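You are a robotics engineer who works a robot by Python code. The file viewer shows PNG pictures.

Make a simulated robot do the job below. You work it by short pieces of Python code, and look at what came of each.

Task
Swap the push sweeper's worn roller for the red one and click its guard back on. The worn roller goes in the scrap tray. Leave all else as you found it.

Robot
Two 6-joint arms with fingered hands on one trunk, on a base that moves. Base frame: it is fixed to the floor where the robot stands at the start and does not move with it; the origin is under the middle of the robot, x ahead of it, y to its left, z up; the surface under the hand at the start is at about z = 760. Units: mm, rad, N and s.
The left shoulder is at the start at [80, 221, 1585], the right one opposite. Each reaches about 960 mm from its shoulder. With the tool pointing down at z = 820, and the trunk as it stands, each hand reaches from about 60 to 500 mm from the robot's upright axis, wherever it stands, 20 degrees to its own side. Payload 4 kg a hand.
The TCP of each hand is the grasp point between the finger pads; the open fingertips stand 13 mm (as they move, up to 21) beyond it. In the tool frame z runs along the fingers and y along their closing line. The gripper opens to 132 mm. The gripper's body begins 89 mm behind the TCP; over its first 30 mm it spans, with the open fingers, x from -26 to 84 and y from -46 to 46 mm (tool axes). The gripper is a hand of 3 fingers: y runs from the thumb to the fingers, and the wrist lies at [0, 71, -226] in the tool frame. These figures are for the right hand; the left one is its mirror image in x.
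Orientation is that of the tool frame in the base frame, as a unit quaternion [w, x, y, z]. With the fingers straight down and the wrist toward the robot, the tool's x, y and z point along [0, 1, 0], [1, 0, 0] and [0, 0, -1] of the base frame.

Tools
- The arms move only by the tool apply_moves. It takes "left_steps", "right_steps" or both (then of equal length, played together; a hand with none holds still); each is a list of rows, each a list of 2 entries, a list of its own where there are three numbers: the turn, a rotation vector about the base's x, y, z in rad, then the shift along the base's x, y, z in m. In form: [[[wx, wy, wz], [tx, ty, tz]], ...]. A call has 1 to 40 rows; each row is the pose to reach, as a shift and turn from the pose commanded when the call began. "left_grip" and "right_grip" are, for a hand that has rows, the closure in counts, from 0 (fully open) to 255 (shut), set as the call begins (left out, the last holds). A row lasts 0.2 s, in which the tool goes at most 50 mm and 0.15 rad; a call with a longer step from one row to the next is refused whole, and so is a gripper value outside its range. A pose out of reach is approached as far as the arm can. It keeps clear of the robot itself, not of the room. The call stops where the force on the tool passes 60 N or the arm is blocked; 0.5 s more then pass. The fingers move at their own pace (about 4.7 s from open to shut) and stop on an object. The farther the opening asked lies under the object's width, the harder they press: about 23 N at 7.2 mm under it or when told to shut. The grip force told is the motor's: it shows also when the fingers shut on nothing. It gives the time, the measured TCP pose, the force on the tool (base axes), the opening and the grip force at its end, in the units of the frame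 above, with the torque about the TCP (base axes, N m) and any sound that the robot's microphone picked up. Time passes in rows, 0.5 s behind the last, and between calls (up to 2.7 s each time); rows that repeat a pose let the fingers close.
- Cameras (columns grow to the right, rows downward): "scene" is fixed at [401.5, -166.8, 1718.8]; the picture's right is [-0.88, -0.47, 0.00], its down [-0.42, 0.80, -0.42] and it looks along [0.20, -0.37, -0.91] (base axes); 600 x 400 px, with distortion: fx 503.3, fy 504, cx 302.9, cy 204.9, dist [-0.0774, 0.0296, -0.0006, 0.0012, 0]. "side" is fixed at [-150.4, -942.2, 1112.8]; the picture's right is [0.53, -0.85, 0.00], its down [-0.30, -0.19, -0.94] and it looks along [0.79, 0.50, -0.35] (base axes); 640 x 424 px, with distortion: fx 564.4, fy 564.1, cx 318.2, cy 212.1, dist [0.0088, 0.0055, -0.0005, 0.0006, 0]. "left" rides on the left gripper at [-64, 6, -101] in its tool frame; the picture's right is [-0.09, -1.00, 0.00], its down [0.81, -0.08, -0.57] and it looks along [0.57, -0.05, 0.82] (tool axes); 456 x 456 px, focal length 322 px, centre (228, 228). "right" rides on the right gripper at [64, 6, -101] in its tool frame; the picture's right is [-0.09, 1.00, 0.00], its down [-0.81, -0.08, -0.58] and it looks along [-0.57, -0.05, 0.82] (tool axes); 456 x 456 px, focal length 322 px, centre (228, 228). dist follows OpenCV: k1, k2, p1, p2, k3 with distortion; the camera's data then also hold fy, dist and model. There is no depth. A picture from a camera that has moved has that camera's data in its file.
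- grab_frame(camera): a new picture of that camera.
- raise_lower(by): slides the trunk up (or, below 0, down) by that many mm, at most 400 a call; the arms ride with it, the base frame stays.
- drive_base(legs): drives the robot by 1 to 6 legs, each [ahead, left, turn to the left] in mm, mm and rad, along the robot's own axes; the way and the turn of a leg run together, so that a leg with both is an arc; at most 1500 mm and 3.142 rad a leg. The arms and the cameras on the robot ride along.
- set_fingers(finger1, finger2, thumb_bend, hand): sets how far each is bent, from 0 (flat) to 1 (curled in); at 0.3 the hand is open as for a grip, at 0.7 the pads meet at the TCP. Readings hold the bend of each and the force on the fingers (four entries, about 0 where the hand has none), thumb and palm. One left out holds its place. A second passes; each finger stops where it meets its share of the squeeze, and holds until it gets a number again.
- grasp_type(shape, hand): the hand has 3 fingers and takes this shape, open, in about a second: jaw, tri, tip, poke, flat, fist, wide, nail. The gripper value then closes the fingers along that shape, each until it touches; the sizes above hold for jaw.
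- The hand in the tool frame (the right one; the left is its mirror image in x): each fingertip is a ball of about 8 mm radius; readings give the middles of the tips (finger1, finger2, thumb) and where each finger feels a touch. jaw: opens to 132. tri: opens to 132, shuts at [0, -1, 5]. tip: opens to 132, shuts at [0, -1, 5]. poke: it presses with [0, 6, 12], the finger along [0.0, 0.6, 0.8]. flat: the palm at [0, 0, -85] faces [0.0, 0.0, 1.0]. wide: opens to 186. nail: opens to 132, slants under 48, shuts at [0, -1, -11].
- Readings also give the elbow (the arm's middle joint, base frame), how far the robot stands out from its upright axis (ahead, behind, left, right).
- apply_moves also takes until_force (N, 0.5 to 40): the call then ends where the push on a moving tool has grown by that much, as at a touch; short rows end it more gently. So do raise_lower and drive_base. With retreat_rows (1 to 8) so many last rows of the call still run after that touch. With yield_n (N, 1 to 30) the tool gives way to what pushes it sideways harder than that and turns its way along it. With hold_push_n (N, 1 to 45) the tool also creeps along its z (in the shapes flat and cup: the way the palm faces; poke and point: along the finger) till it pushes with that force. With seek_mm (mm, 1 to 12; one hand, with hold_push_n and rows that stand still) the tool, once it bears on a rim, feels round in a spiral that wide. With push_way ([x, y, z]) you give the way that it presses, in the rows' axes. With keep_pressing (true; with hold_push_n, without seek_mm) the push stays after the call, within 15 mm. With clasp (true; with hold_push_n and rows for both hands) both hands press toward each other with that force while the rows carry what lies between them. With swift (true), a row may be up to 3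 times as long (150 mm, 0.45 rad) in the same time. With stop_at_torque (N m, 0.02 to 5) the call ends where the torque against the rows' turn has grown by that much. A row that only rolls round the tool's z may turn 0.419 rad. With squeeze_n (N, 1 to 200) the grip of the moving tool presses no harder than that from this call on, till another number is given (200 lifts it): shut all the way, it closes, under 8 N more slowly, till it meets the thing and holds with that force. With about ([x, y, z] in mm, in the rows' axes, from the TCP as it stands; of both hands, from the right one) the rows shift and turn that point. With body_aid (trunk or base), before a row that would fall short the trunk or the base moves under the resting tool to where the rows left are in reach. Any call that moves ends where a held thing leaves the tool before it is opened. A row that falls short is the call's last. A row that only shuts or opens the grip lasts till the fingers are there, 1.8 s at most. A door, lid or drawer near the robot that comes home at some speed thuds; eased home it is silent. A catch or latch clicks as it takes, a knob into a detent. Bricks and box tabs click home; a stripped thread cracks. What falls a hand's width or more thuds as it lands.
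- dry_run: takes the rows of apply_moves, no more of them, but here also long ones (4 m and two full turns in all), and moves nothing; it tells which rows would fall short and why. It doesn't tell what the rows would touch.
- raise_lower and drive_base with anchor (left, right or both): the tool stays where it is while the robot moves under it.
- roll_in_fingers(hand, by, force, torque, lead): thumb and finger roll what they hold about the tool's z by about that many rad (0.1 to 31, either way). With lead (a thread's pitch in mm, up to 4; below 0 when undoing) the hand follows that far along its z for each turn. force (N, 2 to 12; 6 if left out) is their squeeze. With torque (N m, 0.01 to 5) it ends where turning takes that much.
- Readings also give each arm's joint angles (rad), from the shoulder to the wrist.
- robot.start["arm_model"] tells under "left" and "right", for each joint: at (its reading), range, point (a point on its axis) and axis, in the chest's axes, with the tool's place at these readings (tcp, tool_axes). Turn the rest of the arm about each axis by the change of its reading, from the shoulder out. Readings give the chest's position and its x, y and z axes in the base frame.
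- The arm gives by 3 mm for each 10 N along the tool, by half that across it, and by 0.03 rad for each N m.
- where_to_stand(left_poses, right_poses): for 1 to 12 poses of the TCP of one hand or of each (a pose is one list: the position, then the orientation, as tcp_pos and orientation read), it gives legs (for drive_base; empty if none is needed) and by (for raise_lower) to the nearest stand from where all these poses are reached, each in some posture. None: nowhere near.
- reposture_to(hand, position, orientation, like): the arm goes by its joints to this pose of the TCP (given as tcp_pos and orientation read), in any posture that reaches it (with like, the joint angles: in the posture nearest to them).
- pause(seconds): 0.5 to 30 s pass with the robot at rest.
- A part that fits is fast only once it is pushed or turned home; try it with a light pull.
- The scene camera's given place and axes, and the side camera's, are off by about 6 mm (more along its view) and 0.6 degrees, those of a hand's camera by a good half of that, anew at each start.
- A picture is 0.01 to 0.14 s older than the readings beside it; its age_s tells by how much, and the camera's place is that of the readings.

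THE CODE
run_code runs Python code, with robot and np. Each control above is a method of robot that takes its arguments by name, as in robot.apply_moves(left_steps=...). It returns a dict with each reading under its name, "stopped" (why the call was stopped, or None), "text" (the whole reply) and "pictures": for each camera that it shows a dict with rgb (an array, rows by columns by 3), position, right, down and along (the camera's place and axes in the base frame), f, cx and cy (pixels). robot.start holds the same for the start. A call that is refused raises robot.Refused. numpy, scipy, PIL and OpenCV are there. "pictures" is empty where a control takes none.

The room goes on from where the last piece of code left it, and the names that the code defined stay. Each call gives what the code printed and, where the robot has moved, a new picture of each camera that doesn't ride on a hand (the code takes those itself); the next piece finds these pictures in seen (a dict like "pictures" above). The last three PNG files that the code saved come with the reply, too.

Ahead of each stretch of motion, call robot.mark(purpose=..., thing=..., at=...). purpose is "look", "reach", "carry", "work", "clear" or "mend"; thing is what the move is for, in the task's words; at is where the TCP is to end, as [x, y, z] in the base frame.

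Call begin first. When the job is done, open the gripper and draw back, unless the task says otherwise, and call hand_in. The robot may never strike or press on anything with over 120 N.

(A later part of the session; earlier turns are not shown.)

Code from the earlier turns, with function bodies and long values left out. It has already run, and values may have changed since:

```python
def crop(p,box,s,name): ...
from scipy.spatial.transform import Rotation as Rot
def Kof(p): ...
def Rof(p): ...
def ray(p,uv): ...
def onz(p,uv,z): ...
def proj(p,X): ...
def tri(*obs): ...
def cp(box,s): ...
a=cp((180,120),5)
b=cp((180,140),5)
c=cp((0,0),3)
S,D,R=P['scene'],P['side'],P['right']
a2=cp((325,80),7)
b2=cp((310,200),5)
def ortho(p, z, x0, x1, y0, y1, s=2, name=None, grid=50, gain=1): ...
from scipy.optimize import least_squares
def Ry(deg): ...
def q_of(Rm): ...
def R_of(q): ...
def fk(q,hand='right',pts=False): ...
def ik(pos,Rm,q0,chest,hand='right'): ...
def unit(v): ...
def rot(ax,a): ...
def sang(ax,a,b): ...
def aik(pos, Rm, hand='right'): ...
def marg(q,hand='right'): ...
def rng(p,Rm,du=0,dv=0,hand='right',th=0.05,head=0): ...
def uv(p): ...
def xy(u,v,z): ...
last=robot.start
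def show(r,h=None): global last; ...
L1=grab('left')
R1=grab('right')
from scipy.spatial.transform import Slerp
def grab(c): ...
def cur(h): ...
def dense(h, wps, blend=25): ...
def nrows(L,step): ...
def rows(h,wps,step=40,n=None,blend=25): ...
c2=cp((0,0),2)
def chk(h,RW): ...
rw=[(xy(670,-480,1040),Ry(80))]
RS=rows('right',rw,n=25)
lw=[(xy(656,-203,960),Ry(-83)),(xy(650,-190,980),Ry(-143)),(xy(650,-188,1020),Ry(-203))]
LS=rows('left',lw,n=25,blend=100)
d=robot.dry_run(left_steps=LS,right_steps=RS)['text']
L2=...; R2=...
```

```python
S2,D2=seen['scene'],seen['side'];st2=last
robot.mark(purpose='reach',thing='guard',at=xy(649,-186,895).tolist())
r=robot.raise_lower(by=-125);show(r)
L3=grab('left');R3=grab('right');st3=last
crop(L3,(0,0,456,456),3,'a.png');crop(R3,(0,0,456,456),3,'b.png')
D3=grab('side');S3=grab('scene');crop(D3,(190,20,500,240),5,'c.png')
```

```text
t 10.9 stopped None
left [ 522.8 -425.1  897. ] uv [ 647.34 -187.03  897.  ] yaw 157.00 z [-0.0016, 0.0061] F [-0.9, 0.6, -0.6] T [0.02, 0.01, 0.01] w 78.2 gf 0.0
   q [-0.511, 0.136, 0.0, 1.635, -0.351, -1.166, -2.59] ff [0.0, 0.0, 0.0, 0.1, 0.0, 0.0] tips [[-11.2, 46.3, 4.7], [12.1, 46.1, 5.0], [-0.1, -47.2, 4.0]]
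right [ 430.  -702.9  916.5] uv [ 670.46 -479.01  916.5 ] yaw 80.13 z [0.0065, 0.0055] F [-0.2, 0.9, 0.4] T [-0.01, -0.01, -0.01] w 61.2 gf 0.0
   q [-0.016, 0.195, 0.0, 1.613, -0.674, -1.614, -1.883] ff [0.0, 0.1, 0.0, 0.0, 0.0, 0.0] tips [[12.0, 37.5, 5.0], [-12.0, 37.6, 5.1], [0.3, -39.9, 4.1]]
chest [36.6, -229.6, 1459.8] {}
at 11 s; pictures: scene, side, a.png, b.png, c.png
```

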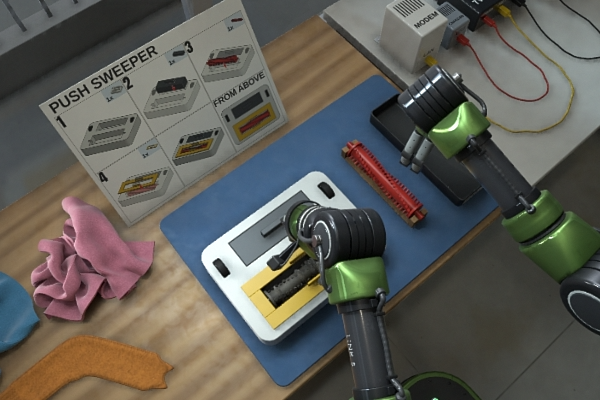

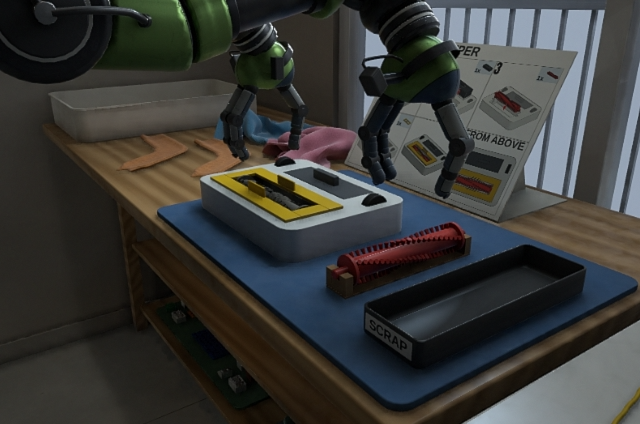

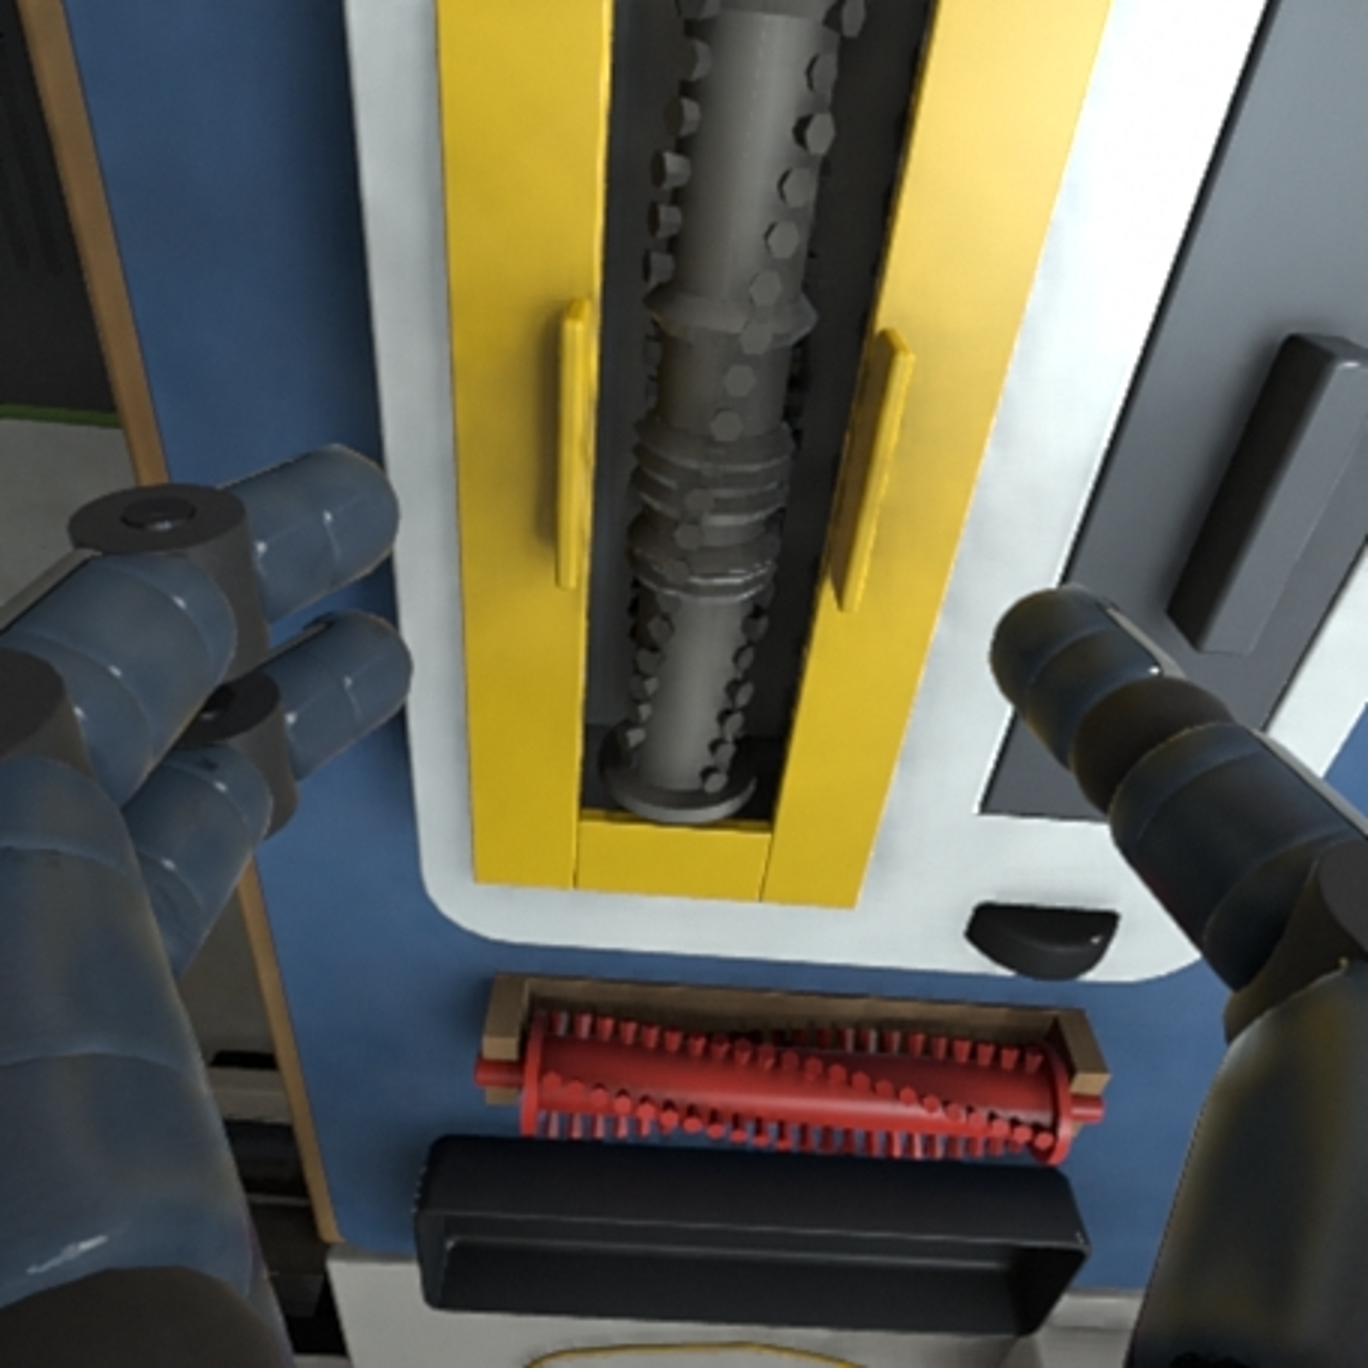

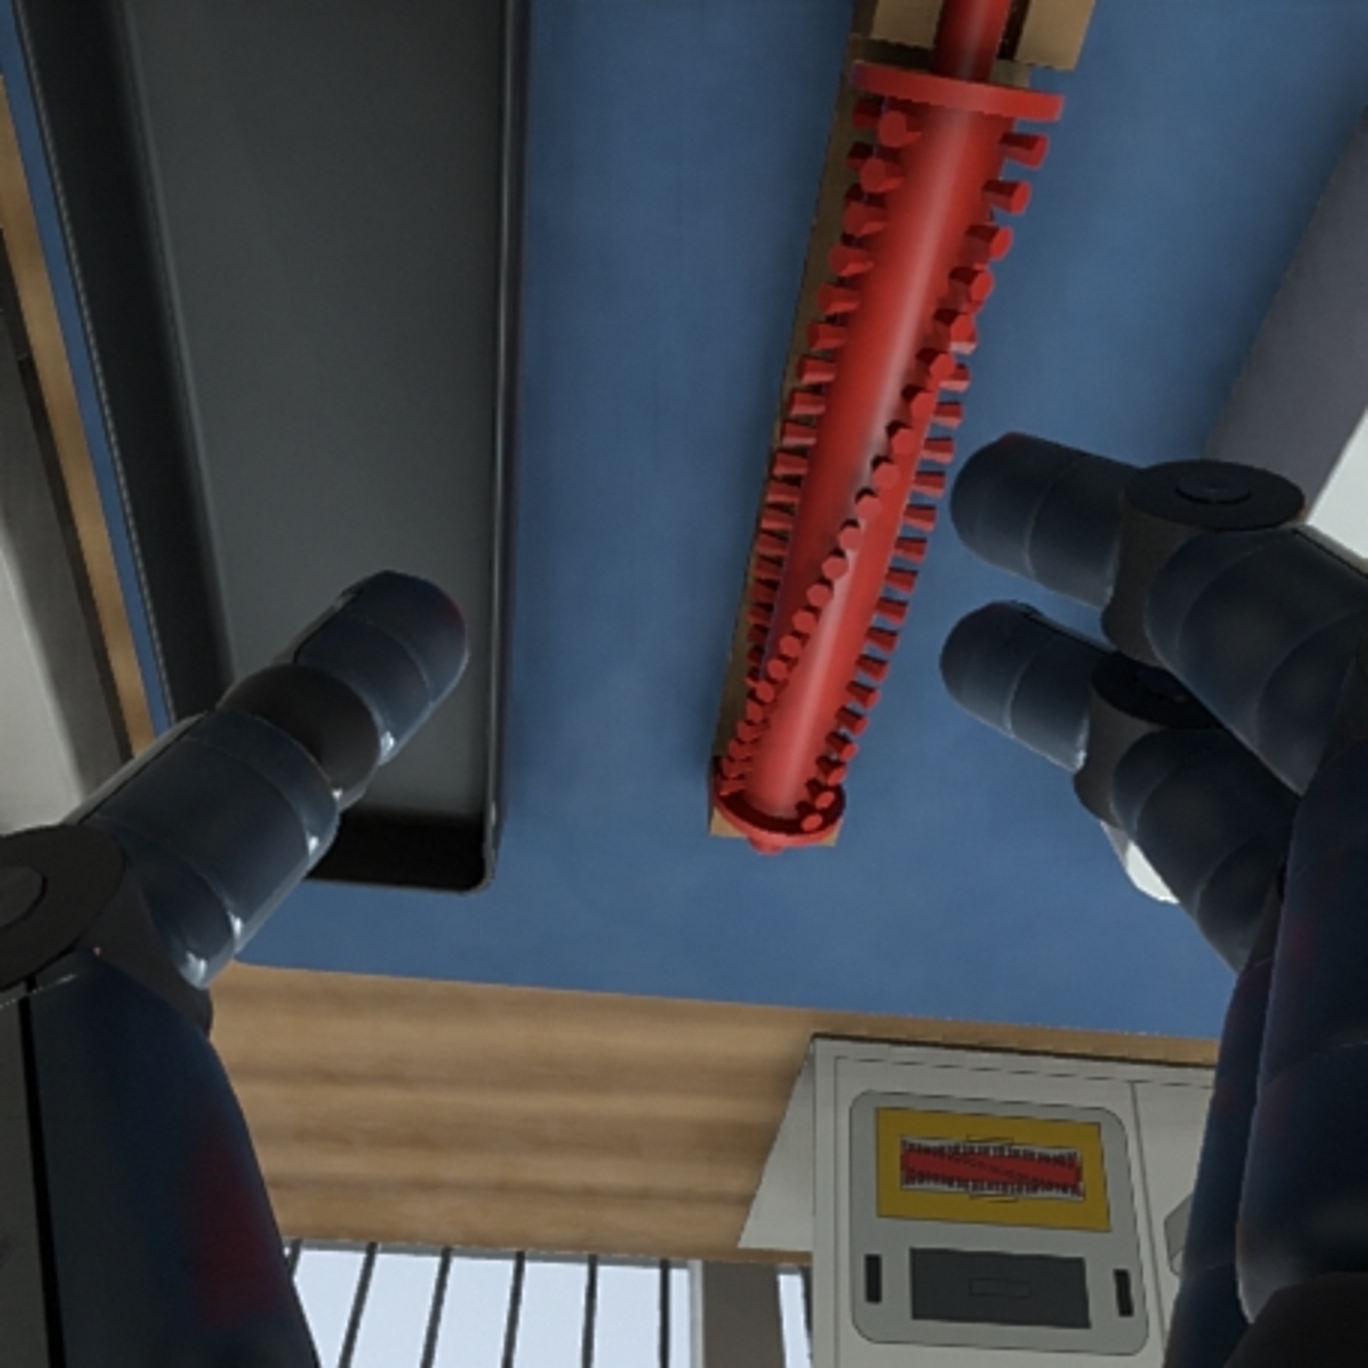

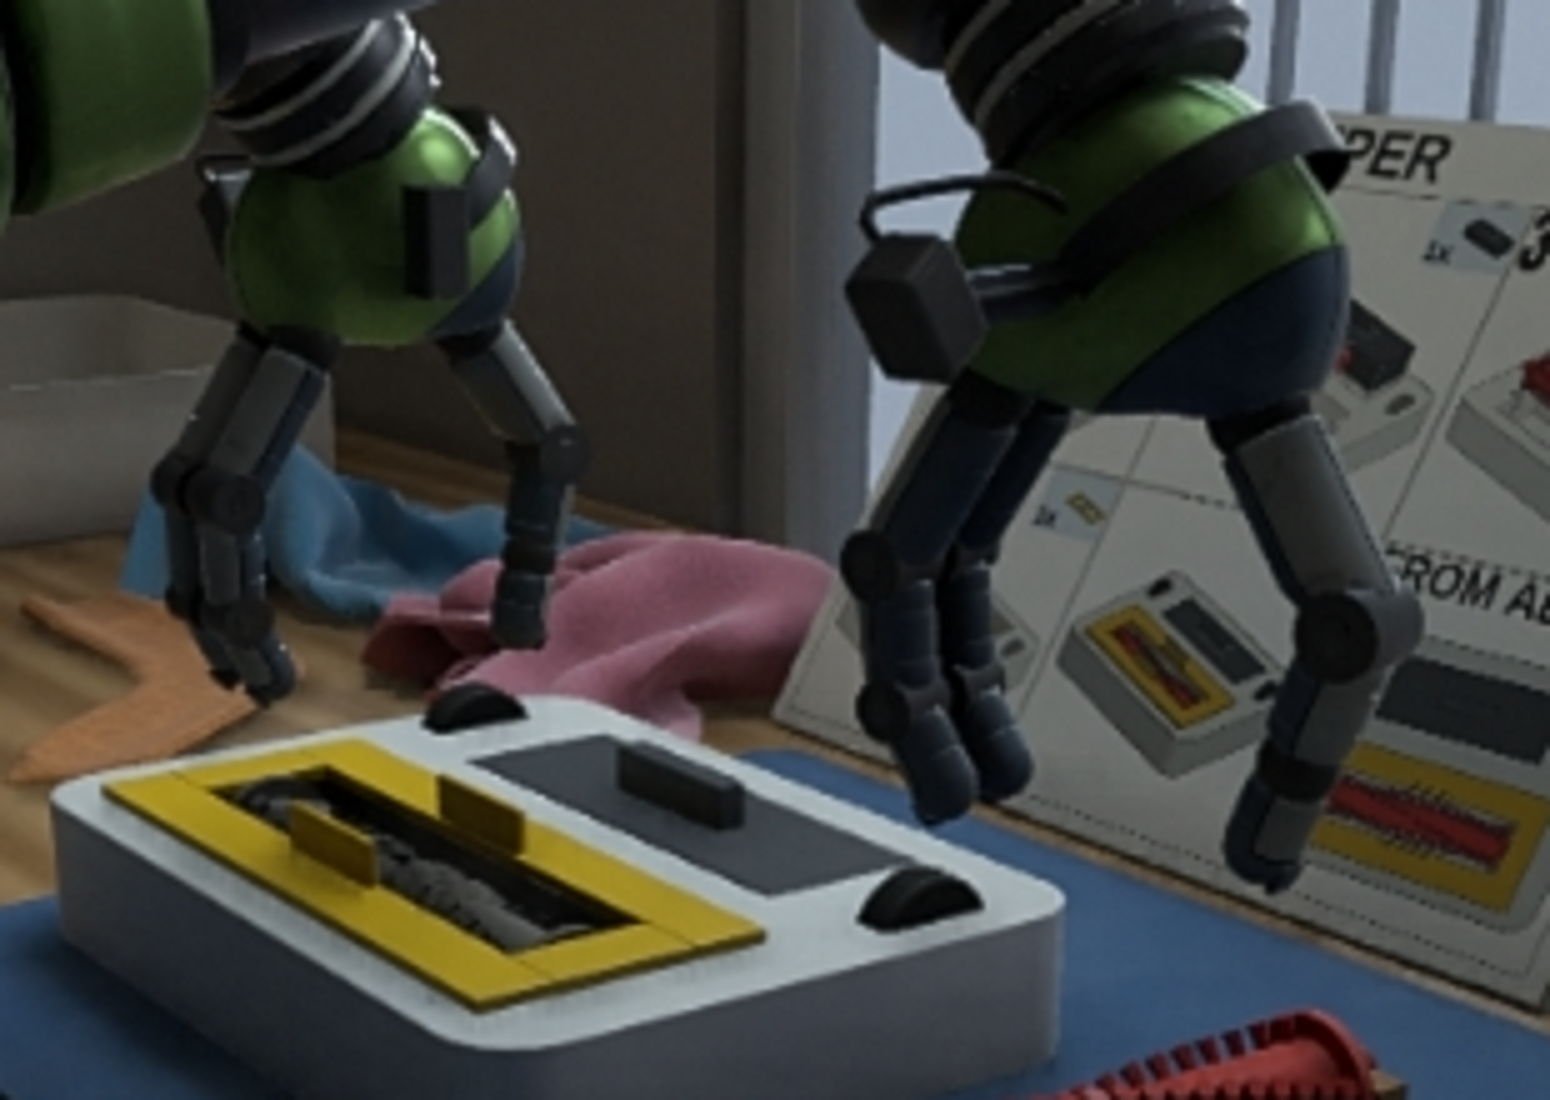

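```python
VIEWS={'S':(S,'scene'),'D':(D,'side'),'R':(R,'right'),'L1':(L1,'left'),'L2':(L2,'left'),'L3':(L3,'left'),'R2':(R2,'right'),'R3':(R3,'right')}
OBS=[]
def add(v,f,**k):
    for n,px in k.items(): OBS.append((v,n,f(*px)))
add('S',a,outNL=(470,1045),outFL=(304,836),inNL=(480,943),inFL=(402,846),binFL=(242,617),binNL=(334,731),binNR=(699,456),binFR=(606,351),tNL=(640,820),tNR=(745,737),tFL=(550,711),tFR=(652,631))
add('S',a2,stNL=(620,1003),stNR=(720,918),stFR=(213,415),stFL=(118,485))
add('D',b,outNL=(153,187),outFL=(410,138),outNR=(527,403),outFR=(815,331),inNL=(256,187),inFL=(378,165),inNR=(558,354),inFR=(690,321),binFL=(660,135),binNL=(518,160),binNR=(820,296),tNL=(342,202),tNR=(424,236),tFL=(490,176),tFR=(574,210))
add('D',b2,stNL=(82,333),stNR=(180,394),stFR=(806,183))
add('R',c,outNR=(930,848),inNR=(1080,797),inFR=(1255,843),stNL=(748,1012))
add('L1',c2,inFR=(502,79),inNR=(629,92),inFL=(455,498),inNL=(543,505),outFL=(403,531),outNL=(584,542),outNR=(723,17),binFR=(192,68),binNR=(358,86),binFL=(241,469),binNL=(357,476),tFR=(472,281),tFL=(459,393),tNR=(603,296),tNL=(581,403))
add('L2',c2,inNR=(409,384),inFR=(497,391),outNR=(357,420),outFR=(540,434),binNR=(595,384),tNL=(411,132),tNR=(407,253),tFL=(545,145),tFR=(528,266),stNL=(353,530),stFL=(674,554))
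add('L3',c,inNR=(580,820),inFR=(772,832),outNR=(474,882),outFR=(856,908),binNR=(978,814),tNL=(574,315),tNR=(566,588),tFL=(903,350),tFR=(848,611),stNL=(484,1036),stFL=(1110,1075))
add('R2',c2,outNR=(877,53),outFR=(781,279),inNR=(902,131),inFR=(854,237),stFL=(531,422),stFR=(467,415))
add('R3',c,stFL=(835,845),stFR=(709,834))
# fingertip ball centres in the hand pictures
TIP=[('L3',st3['left_fingertips'][0],c(335,512)),('L3',st3['left_fingertips'][1],c(357,666)),('L3',st3['left_fingertips'][2],c(1053,650)),
     ('R3',st3['right_fingertips'][0],c(1016,505)),('R3',st3['right_fingertips'][1],c(996,660)),('R3',st3['right_fingertips'][2],c(405,635))]
CAMS=['scene','side','left','right']
def corr(p,x,y=None):
    Rm=Rof(p);u_,_,vt=np.linalg.svd(Rm);Rm=u_@vt
    pos=p['position']+Rm.T@x[:3];Rm=Rot.from_rotvec(x[3:6]).as_matrix().T@Rm
    if y is not None: pos=pos+y[:3];Rm=Rm@Rot.from_rotvec(y[3:]).as_matrix().T
    q=dict(p);q.update(position=pos,right=Rm[0],down=Rm[1],along=Rm[2]);return q
def BA(verbose=True):
    global CX,PT,CV
    names=sorted({o[1] for o in OBS if sum(k[1]==o[1] for k in OBS)>1});vs=list(VIEWS)
    X0=np.array([tri(*[(VIEWS[v][0],px) for v,n,px in OBS if n==nm])[0] for nm in names])
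    by={v:([names.index(n) for w,n,px in OBS if w==v and n in names],np.array([px for w,n,px in OBS if w==v and n in names])) for v in vs}
    def un(x): return x[:24].reshape(4,6),x[24:24+6*len(vs)].reshape(-1,6),x[24+6*len(vs):].reshape(-1,3)
    def f(x,full=False):
        cx,vy,X=un(x);rr=[];cv={}
        for i,v in enumerate(vs):
            cv[v]=corr(VIEWS[v][0],cx[CAMS.index(VIEWS[v][1])],vy[i])
            if len(by[v][0]): rr.append(((proj(cv[v],X[by[v][0]])-by[v][1])/0.5).ravel())
        if full: return rr,cv
        for v,t,px in TIP:
            p0,Q=VIEWS[v][0]['tcp'];rr.append((proj(corr(VIEWS[v][0],cx[CAMS.index(VIEWS[v][1])]),p0+Q@np.array(t))[0]-px)/2.5)
        rr.append((cx/np.array([[5]*3+[.008]*3]*2+[[2.5]*3+[.005]*3]*2)).ravel());rr.append((vy/np.array([.6]*3+[.0015]*3)).ravel())
        return np.concatenate(rr)
    x0=np.r_[np.zeros(24+6*len(vs)),X0.ravel()]
    s=least_squares(f,x0,loss='soft_l1',f_scale=2,x_scale='jac');cx,vy,X=un(s.x);rr,CV=f(s.x,True)
    CX=dict(zip(CAMS,cx));PT=dict(zip(names,X))
    for k in CX: print(k,CX[k][:3],np.degrees(CX[k][3:]))
    print([(v,round(float(np.abs(e).max()/2),1)) for v,e in zip([v for v in vs if len(by[v][0])],rr)])
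    print({v:np.round(y[:3],1).tolist() for v,y in zip(vs,vy)})
    if verbose:
        for n in names: print(n,uv(PT[n]))
BA()
```

```text
scene [ 0.01 -2.25 -2.85] [-0.2   0.07 -0.02]
side [1.08 4.9  1.13] [-0.14 -0.17 -0.09]
left [-1.55  0.3  -1.74] [ 0.1  -0.02  0.1 ]
right [-3.19  3.28  0.06] [0.19 0.07 0.38]
[('S', 0.5), ('D', 1.5), ('R', 0.8), ('L1', 1.1), ('L2', 1.0), ('L3', 0.6), ('R2', 0.9), ('R3', 0.2)]
{'S': [0.0, -0.0, 0.0], 'D': [0.0, -0.0, -0.1], 'R': [0.1, -0.3, 0.2], 'L1': [0.2, 0.1, 0.1], 'L2': [-0.7, -0.2, -0.2], 'L3': [0.3, 0.5, -0.0], 'R2': [0.2, -0.2, 0.2], 'R3': [-0.2, 0.2, -0.2]}
binFL [786.5  -99.4  820.95]
binFR [ 784.59 -278.45  823.42]
binNL [726.64 -99.79 821.27]
binNR [ 725.85 -277.98  821.54]
inFL [674.54 -92.79 825.89]
inFR [ 674.4  -284.63  826.13]
inNL [627.82 -92.65 826.46]
inNR [ 627.88 -284.89  825.59]
outFL [700.93 -67.1  825.35]
outFR [ 700.48 -309.89  825.24]
outNL [600.93 -67.68 825.41]
outNR [ 601.56 -309.87  825.12]
stFL [ 814.66 -413.74  799.51]
stFR [ 815.09 -453.84  799.33]
stNL [ 595.73 -414.7   798.07]
stNR [ 596.34 -454.75  798.47]
tFL [ 677.93 -164.05  839.5 ]
tFR [ 678.42 -214.06  838.39]
tNL [ 624.21 -163.64  839.99]
tNR [ 624.47 -213.16  839.9 ]
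at 11 s; pictures: none, as the robot has not moved
```

```python
def mv(h,wps,grip=None,step=40,n=None,blend=25,**k):
    RW=rows(h,wps,step,n,blend);kw={h+'_steps':RW}
    if grip is not None: kw[h+'_grip']=int(grip)
    r=robot.apply_moves(**kw,**k);show(r,h);return r
def hold(h,n=1,grip=None,**k):
    kw={h+'_steps':[[[0,0,0],[0,0,0]]]*n}
    if grip is not None: kw[h+'_grip']=int(grip)
    r=robot.apply_moves(**kw,**k);show(r,h);return r
G=xy(650.7,-188.7,840)
robot.mark(purpose='reach',thing='guard',at=G.tolist())
mv('left',[(G,Ry(157))],grip=122,n=7)
L4=grab('left');crop(L4,(0,0,456,456),3,'a.png')
crop(grab('side'),(190,110,410,270),6,'c.png')
```

```text
t 12.7 stopped None
left [ 525.  -427.7  840.1] uv [ 650.38 -188.57  840.1 ] yaw 157.00 z [0.0, 0.0] F [0.9, 0.2, 0.7] T [0.02, 0.02, -0.03] w 68.6 gf 0.0
   q [-0.51, 0.14, 0.0, 1.463, -0.38, -1.002, -2.522] ff [0.3, 0.1, 0.1, 0.0, 0.1, 0.0] tips [[-12.3, 41.8, 4.3], [11.8, 42.3, 4.7], [0.0, -44.0, 3.4]]
chest [36.7, -229.6, 1459.8] {'left_touch': [[-12.9, 43.2, 14.6], None, None], "left joints allow a turn about the tool's z of": [0.349, -2.094]}
at 13 s; pictures: scene, side, a.png, c.png
```

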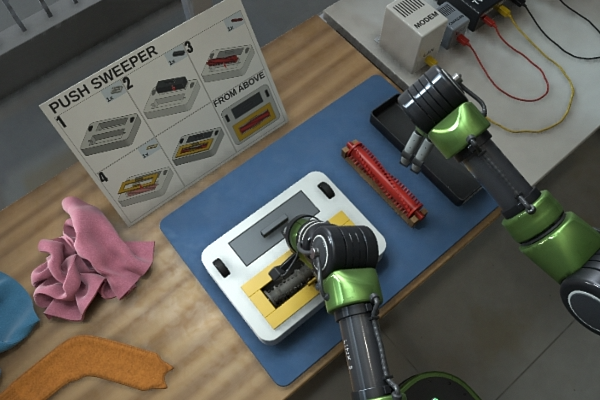

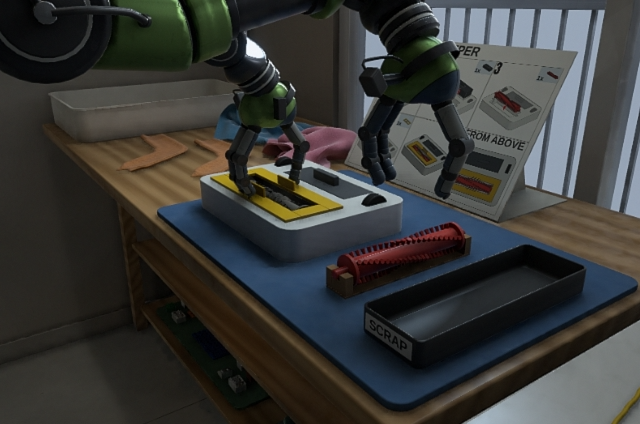

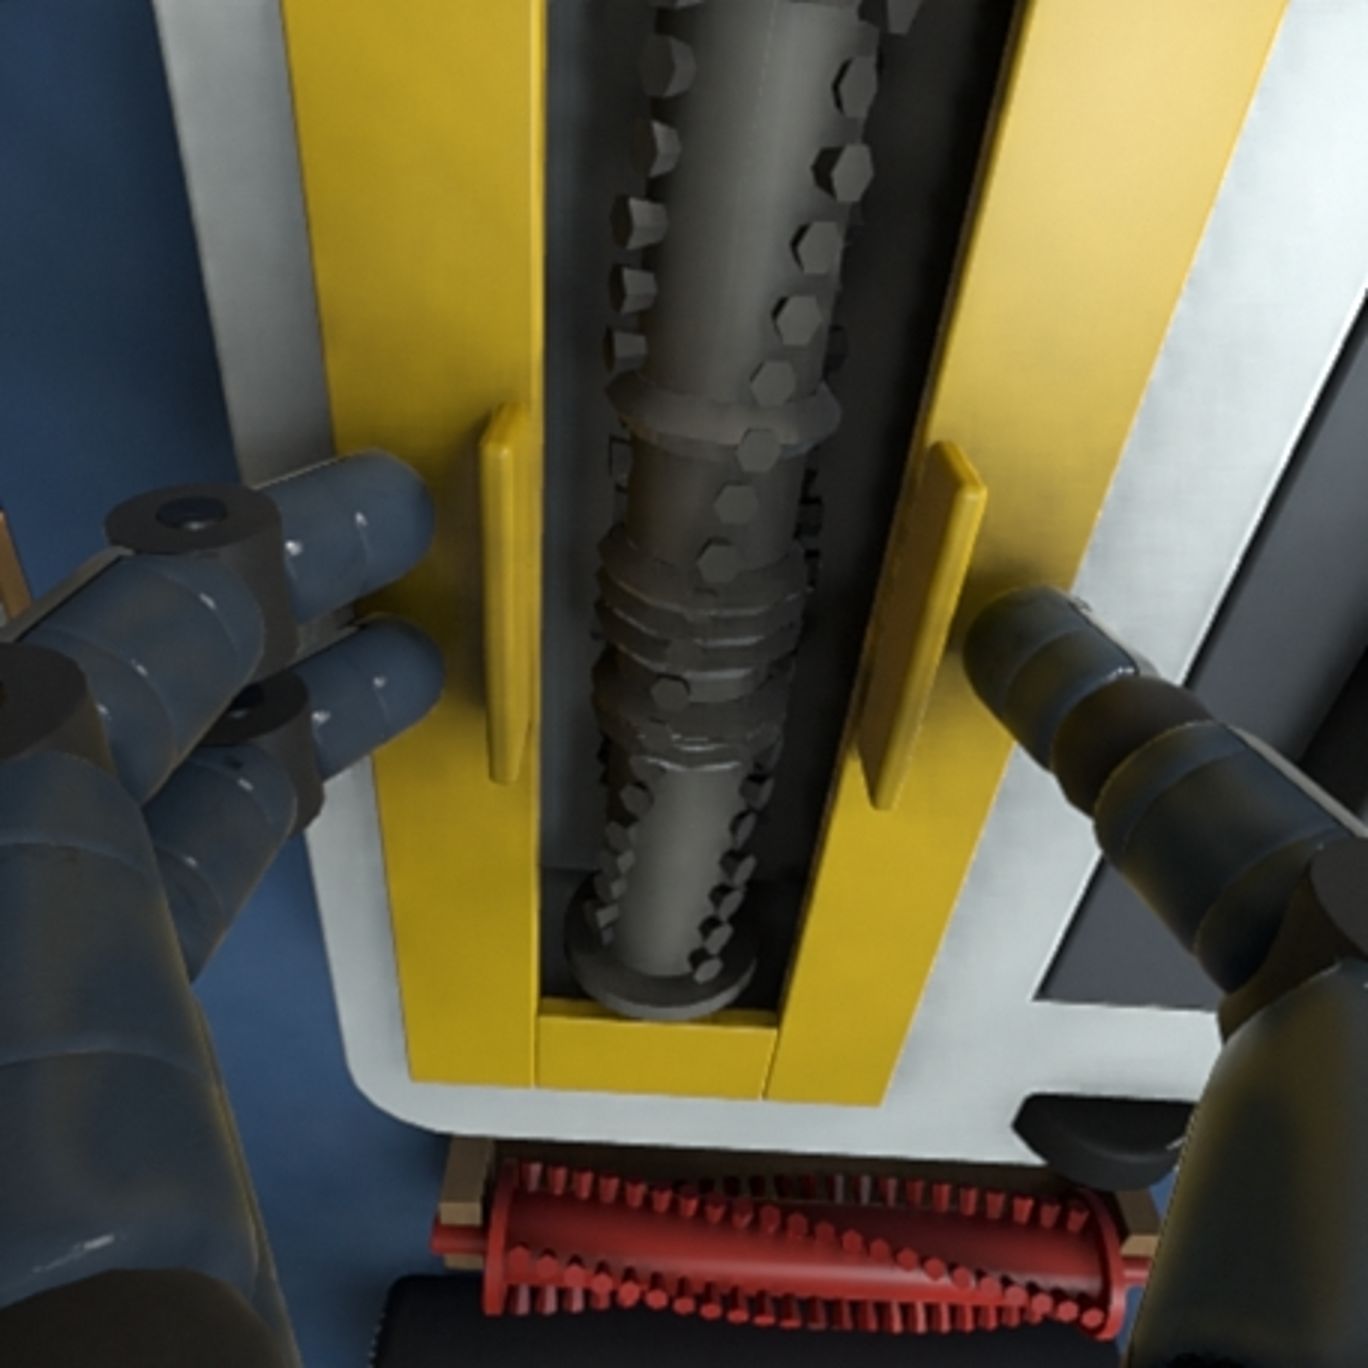

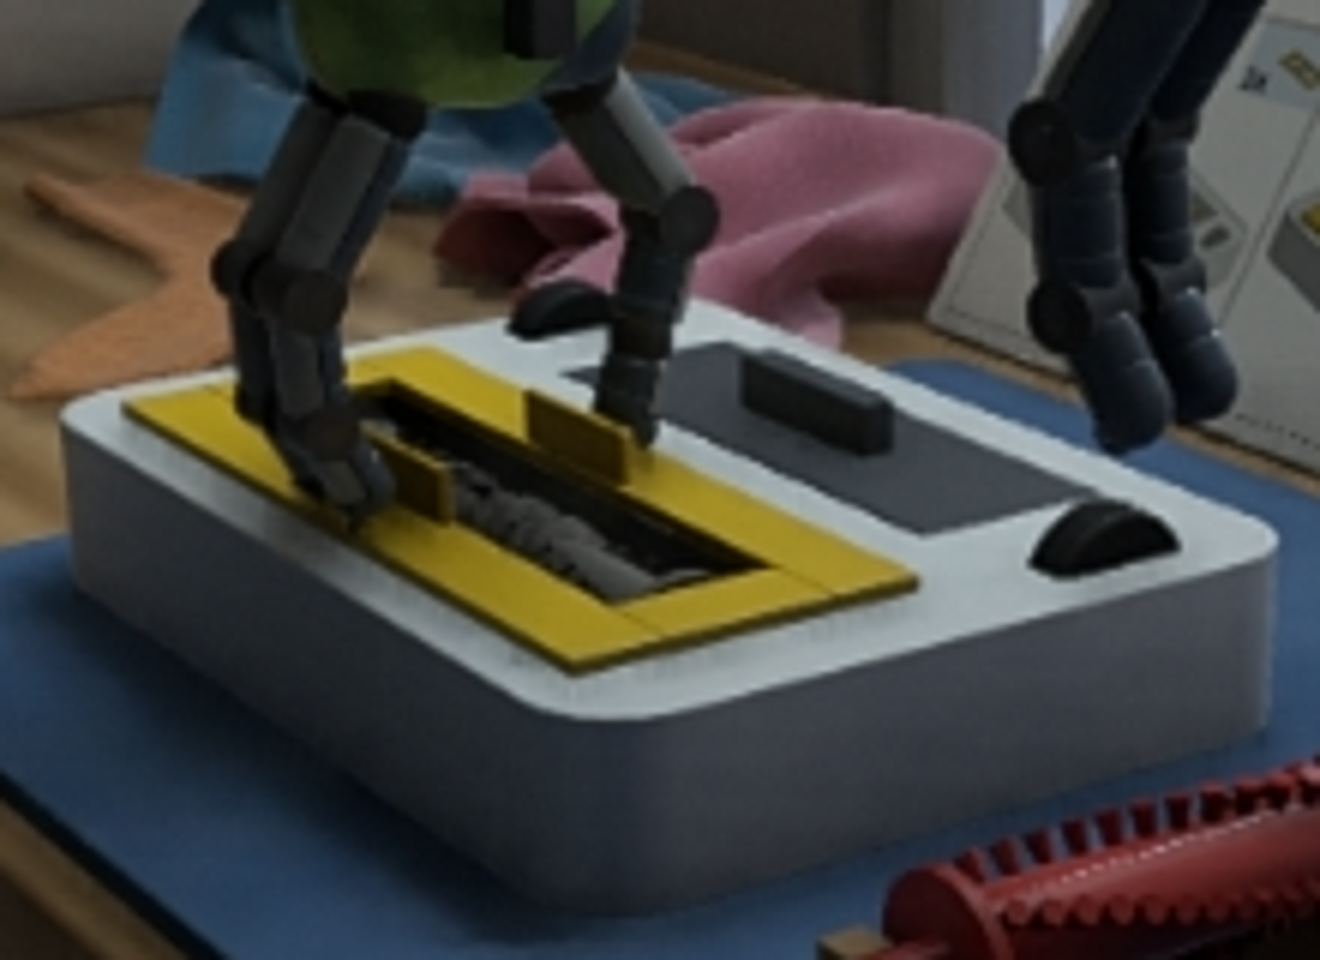

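```python
hold('left',1,grip=255)
gs=last;GP=cur('left')
L5=grab('left');crop(L5,(0,0,456,456),3,'a.png')
crop(grab('side'),(190,110,410,270),6,'c.png')
```

```text
t 14.2 stopped None
left [ 525.6 -426.   838.9] uv [ 650.27 -186.77  838.9 ] yaw 157.00 z [-0.0028, 0.0006] F [2.8, -1.3, -0.2] T [0.08, 0.11, 0.0] w 52.4 gf 23.3
   q [-0.506, 0.141, 0.0, 1.461, -0.379, -1.004, -2.525] ff [11.2, 11.5, 0.1, 0.0, 24.1, 0.0] tips [[-11.8, 34.0, 5.1], [12.8, 34.2, 5.5], [-0.2, -34.8, 3.9]]
chest [37.1, -228.7, 1459.5] {'left_mean force': [0.35, -0.02, 0.41], 'left_touch': [[-12.1, 29.8, 5.0], [11.0, 28.9, 6.9], [-0.6, -29.0, 4.5]], 'right_mean force': [0.0, -0.01, -0.12], "left joints allow a turn about the tool's z of": [0.349, -2.094]}
at 14 s; pictures: scene, side, a.png, c.png
```

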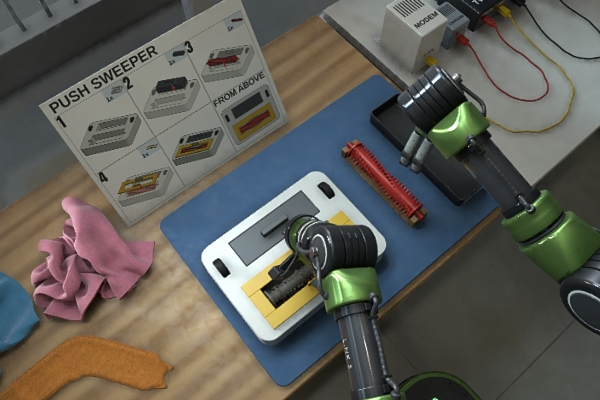

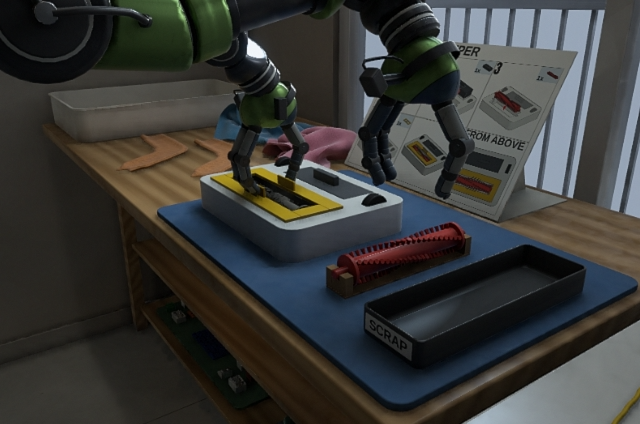

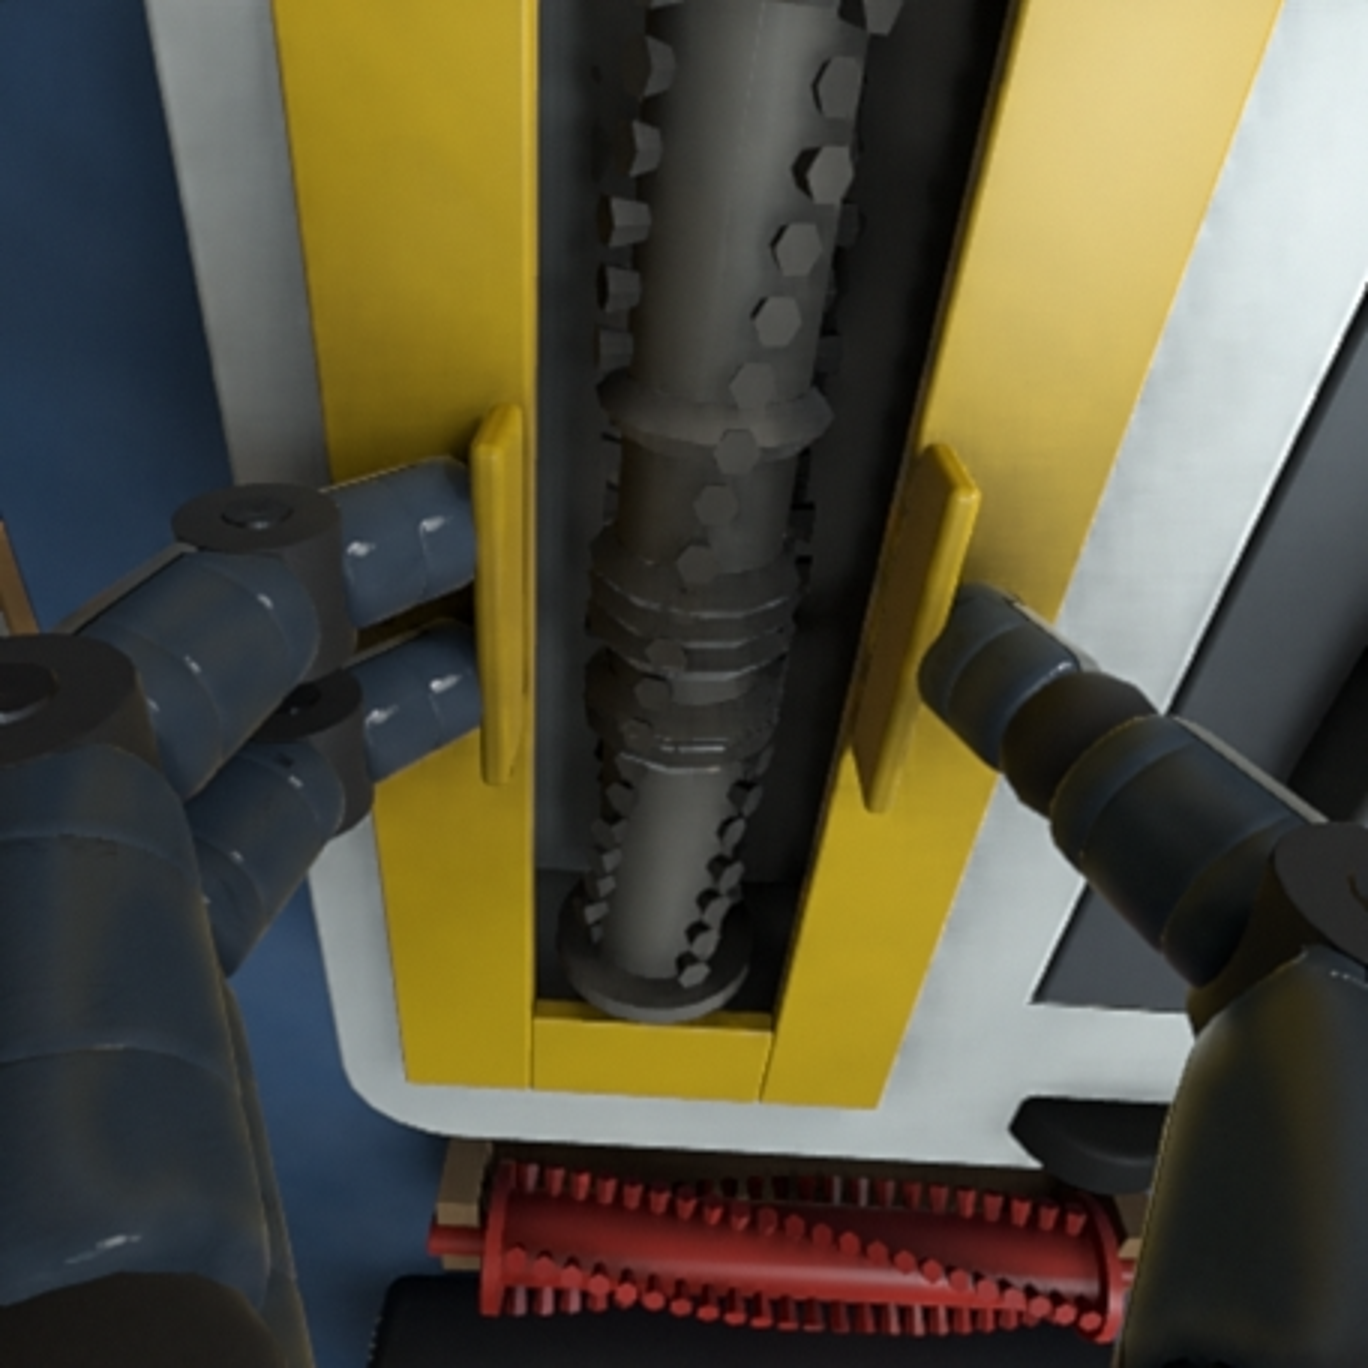

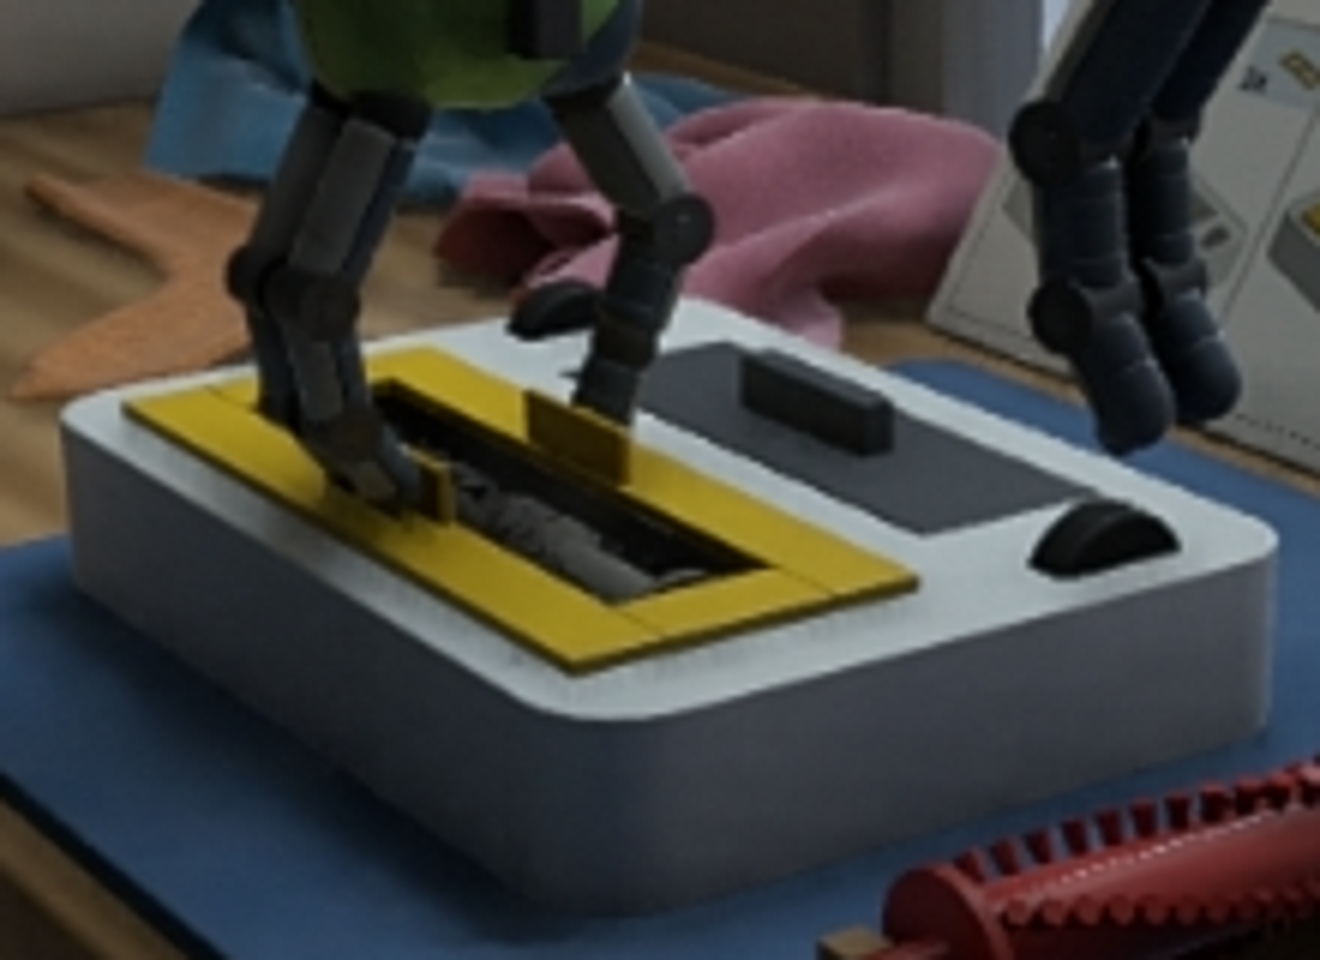

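```python
robot.mark(purpose='work',thing='guard',at=(G+[0,0,14]).tolist())
r=robot.apply_moves(left_steps=[[[0,0,0],[0,0,0.002*(i+1)]] for i in range(7)],until_force=28);show(r,'left')
L6=grab('left');crop(L6,(0,0,456,456),2,'a.png')
crop(grab('side'),(190,110,410,270),6,'c.png')
```

```text
t 16.1 stopped None
left [ 525.3 -426.8  853.6] uv [ 650.31 -187.62  853.6 ] yaw 157.00 z [0.0011, -0.0017] F [0.5, 0.0, -0.8] T [0.01, -0.02, 0.0] w 52.4 gf 23.3
   q [-0.51, 0.138, 0.0, 1.503, -0.374, -1.038, -2.538] ff [12.6, 12.4, 0.1, 0.1, 24.9, 0.0] tips [[-11.8, 34.0, 5.1], [12.8, 34.2, 5.5], [-0.4, -34.7, 3.2]]
chest [37.4, -229.9, 1459.2] {'left_touch': [[-11.8, 28.4, 4.9], [11.3, 29.2, 4.7], [0.3, -28.7, 4.6]], "left joints allow a turn about the tool's z of": [0.349, -1.92], 'heard': 'pop'}
at 16 s; pictures: scene, side, a.png, c.png
```

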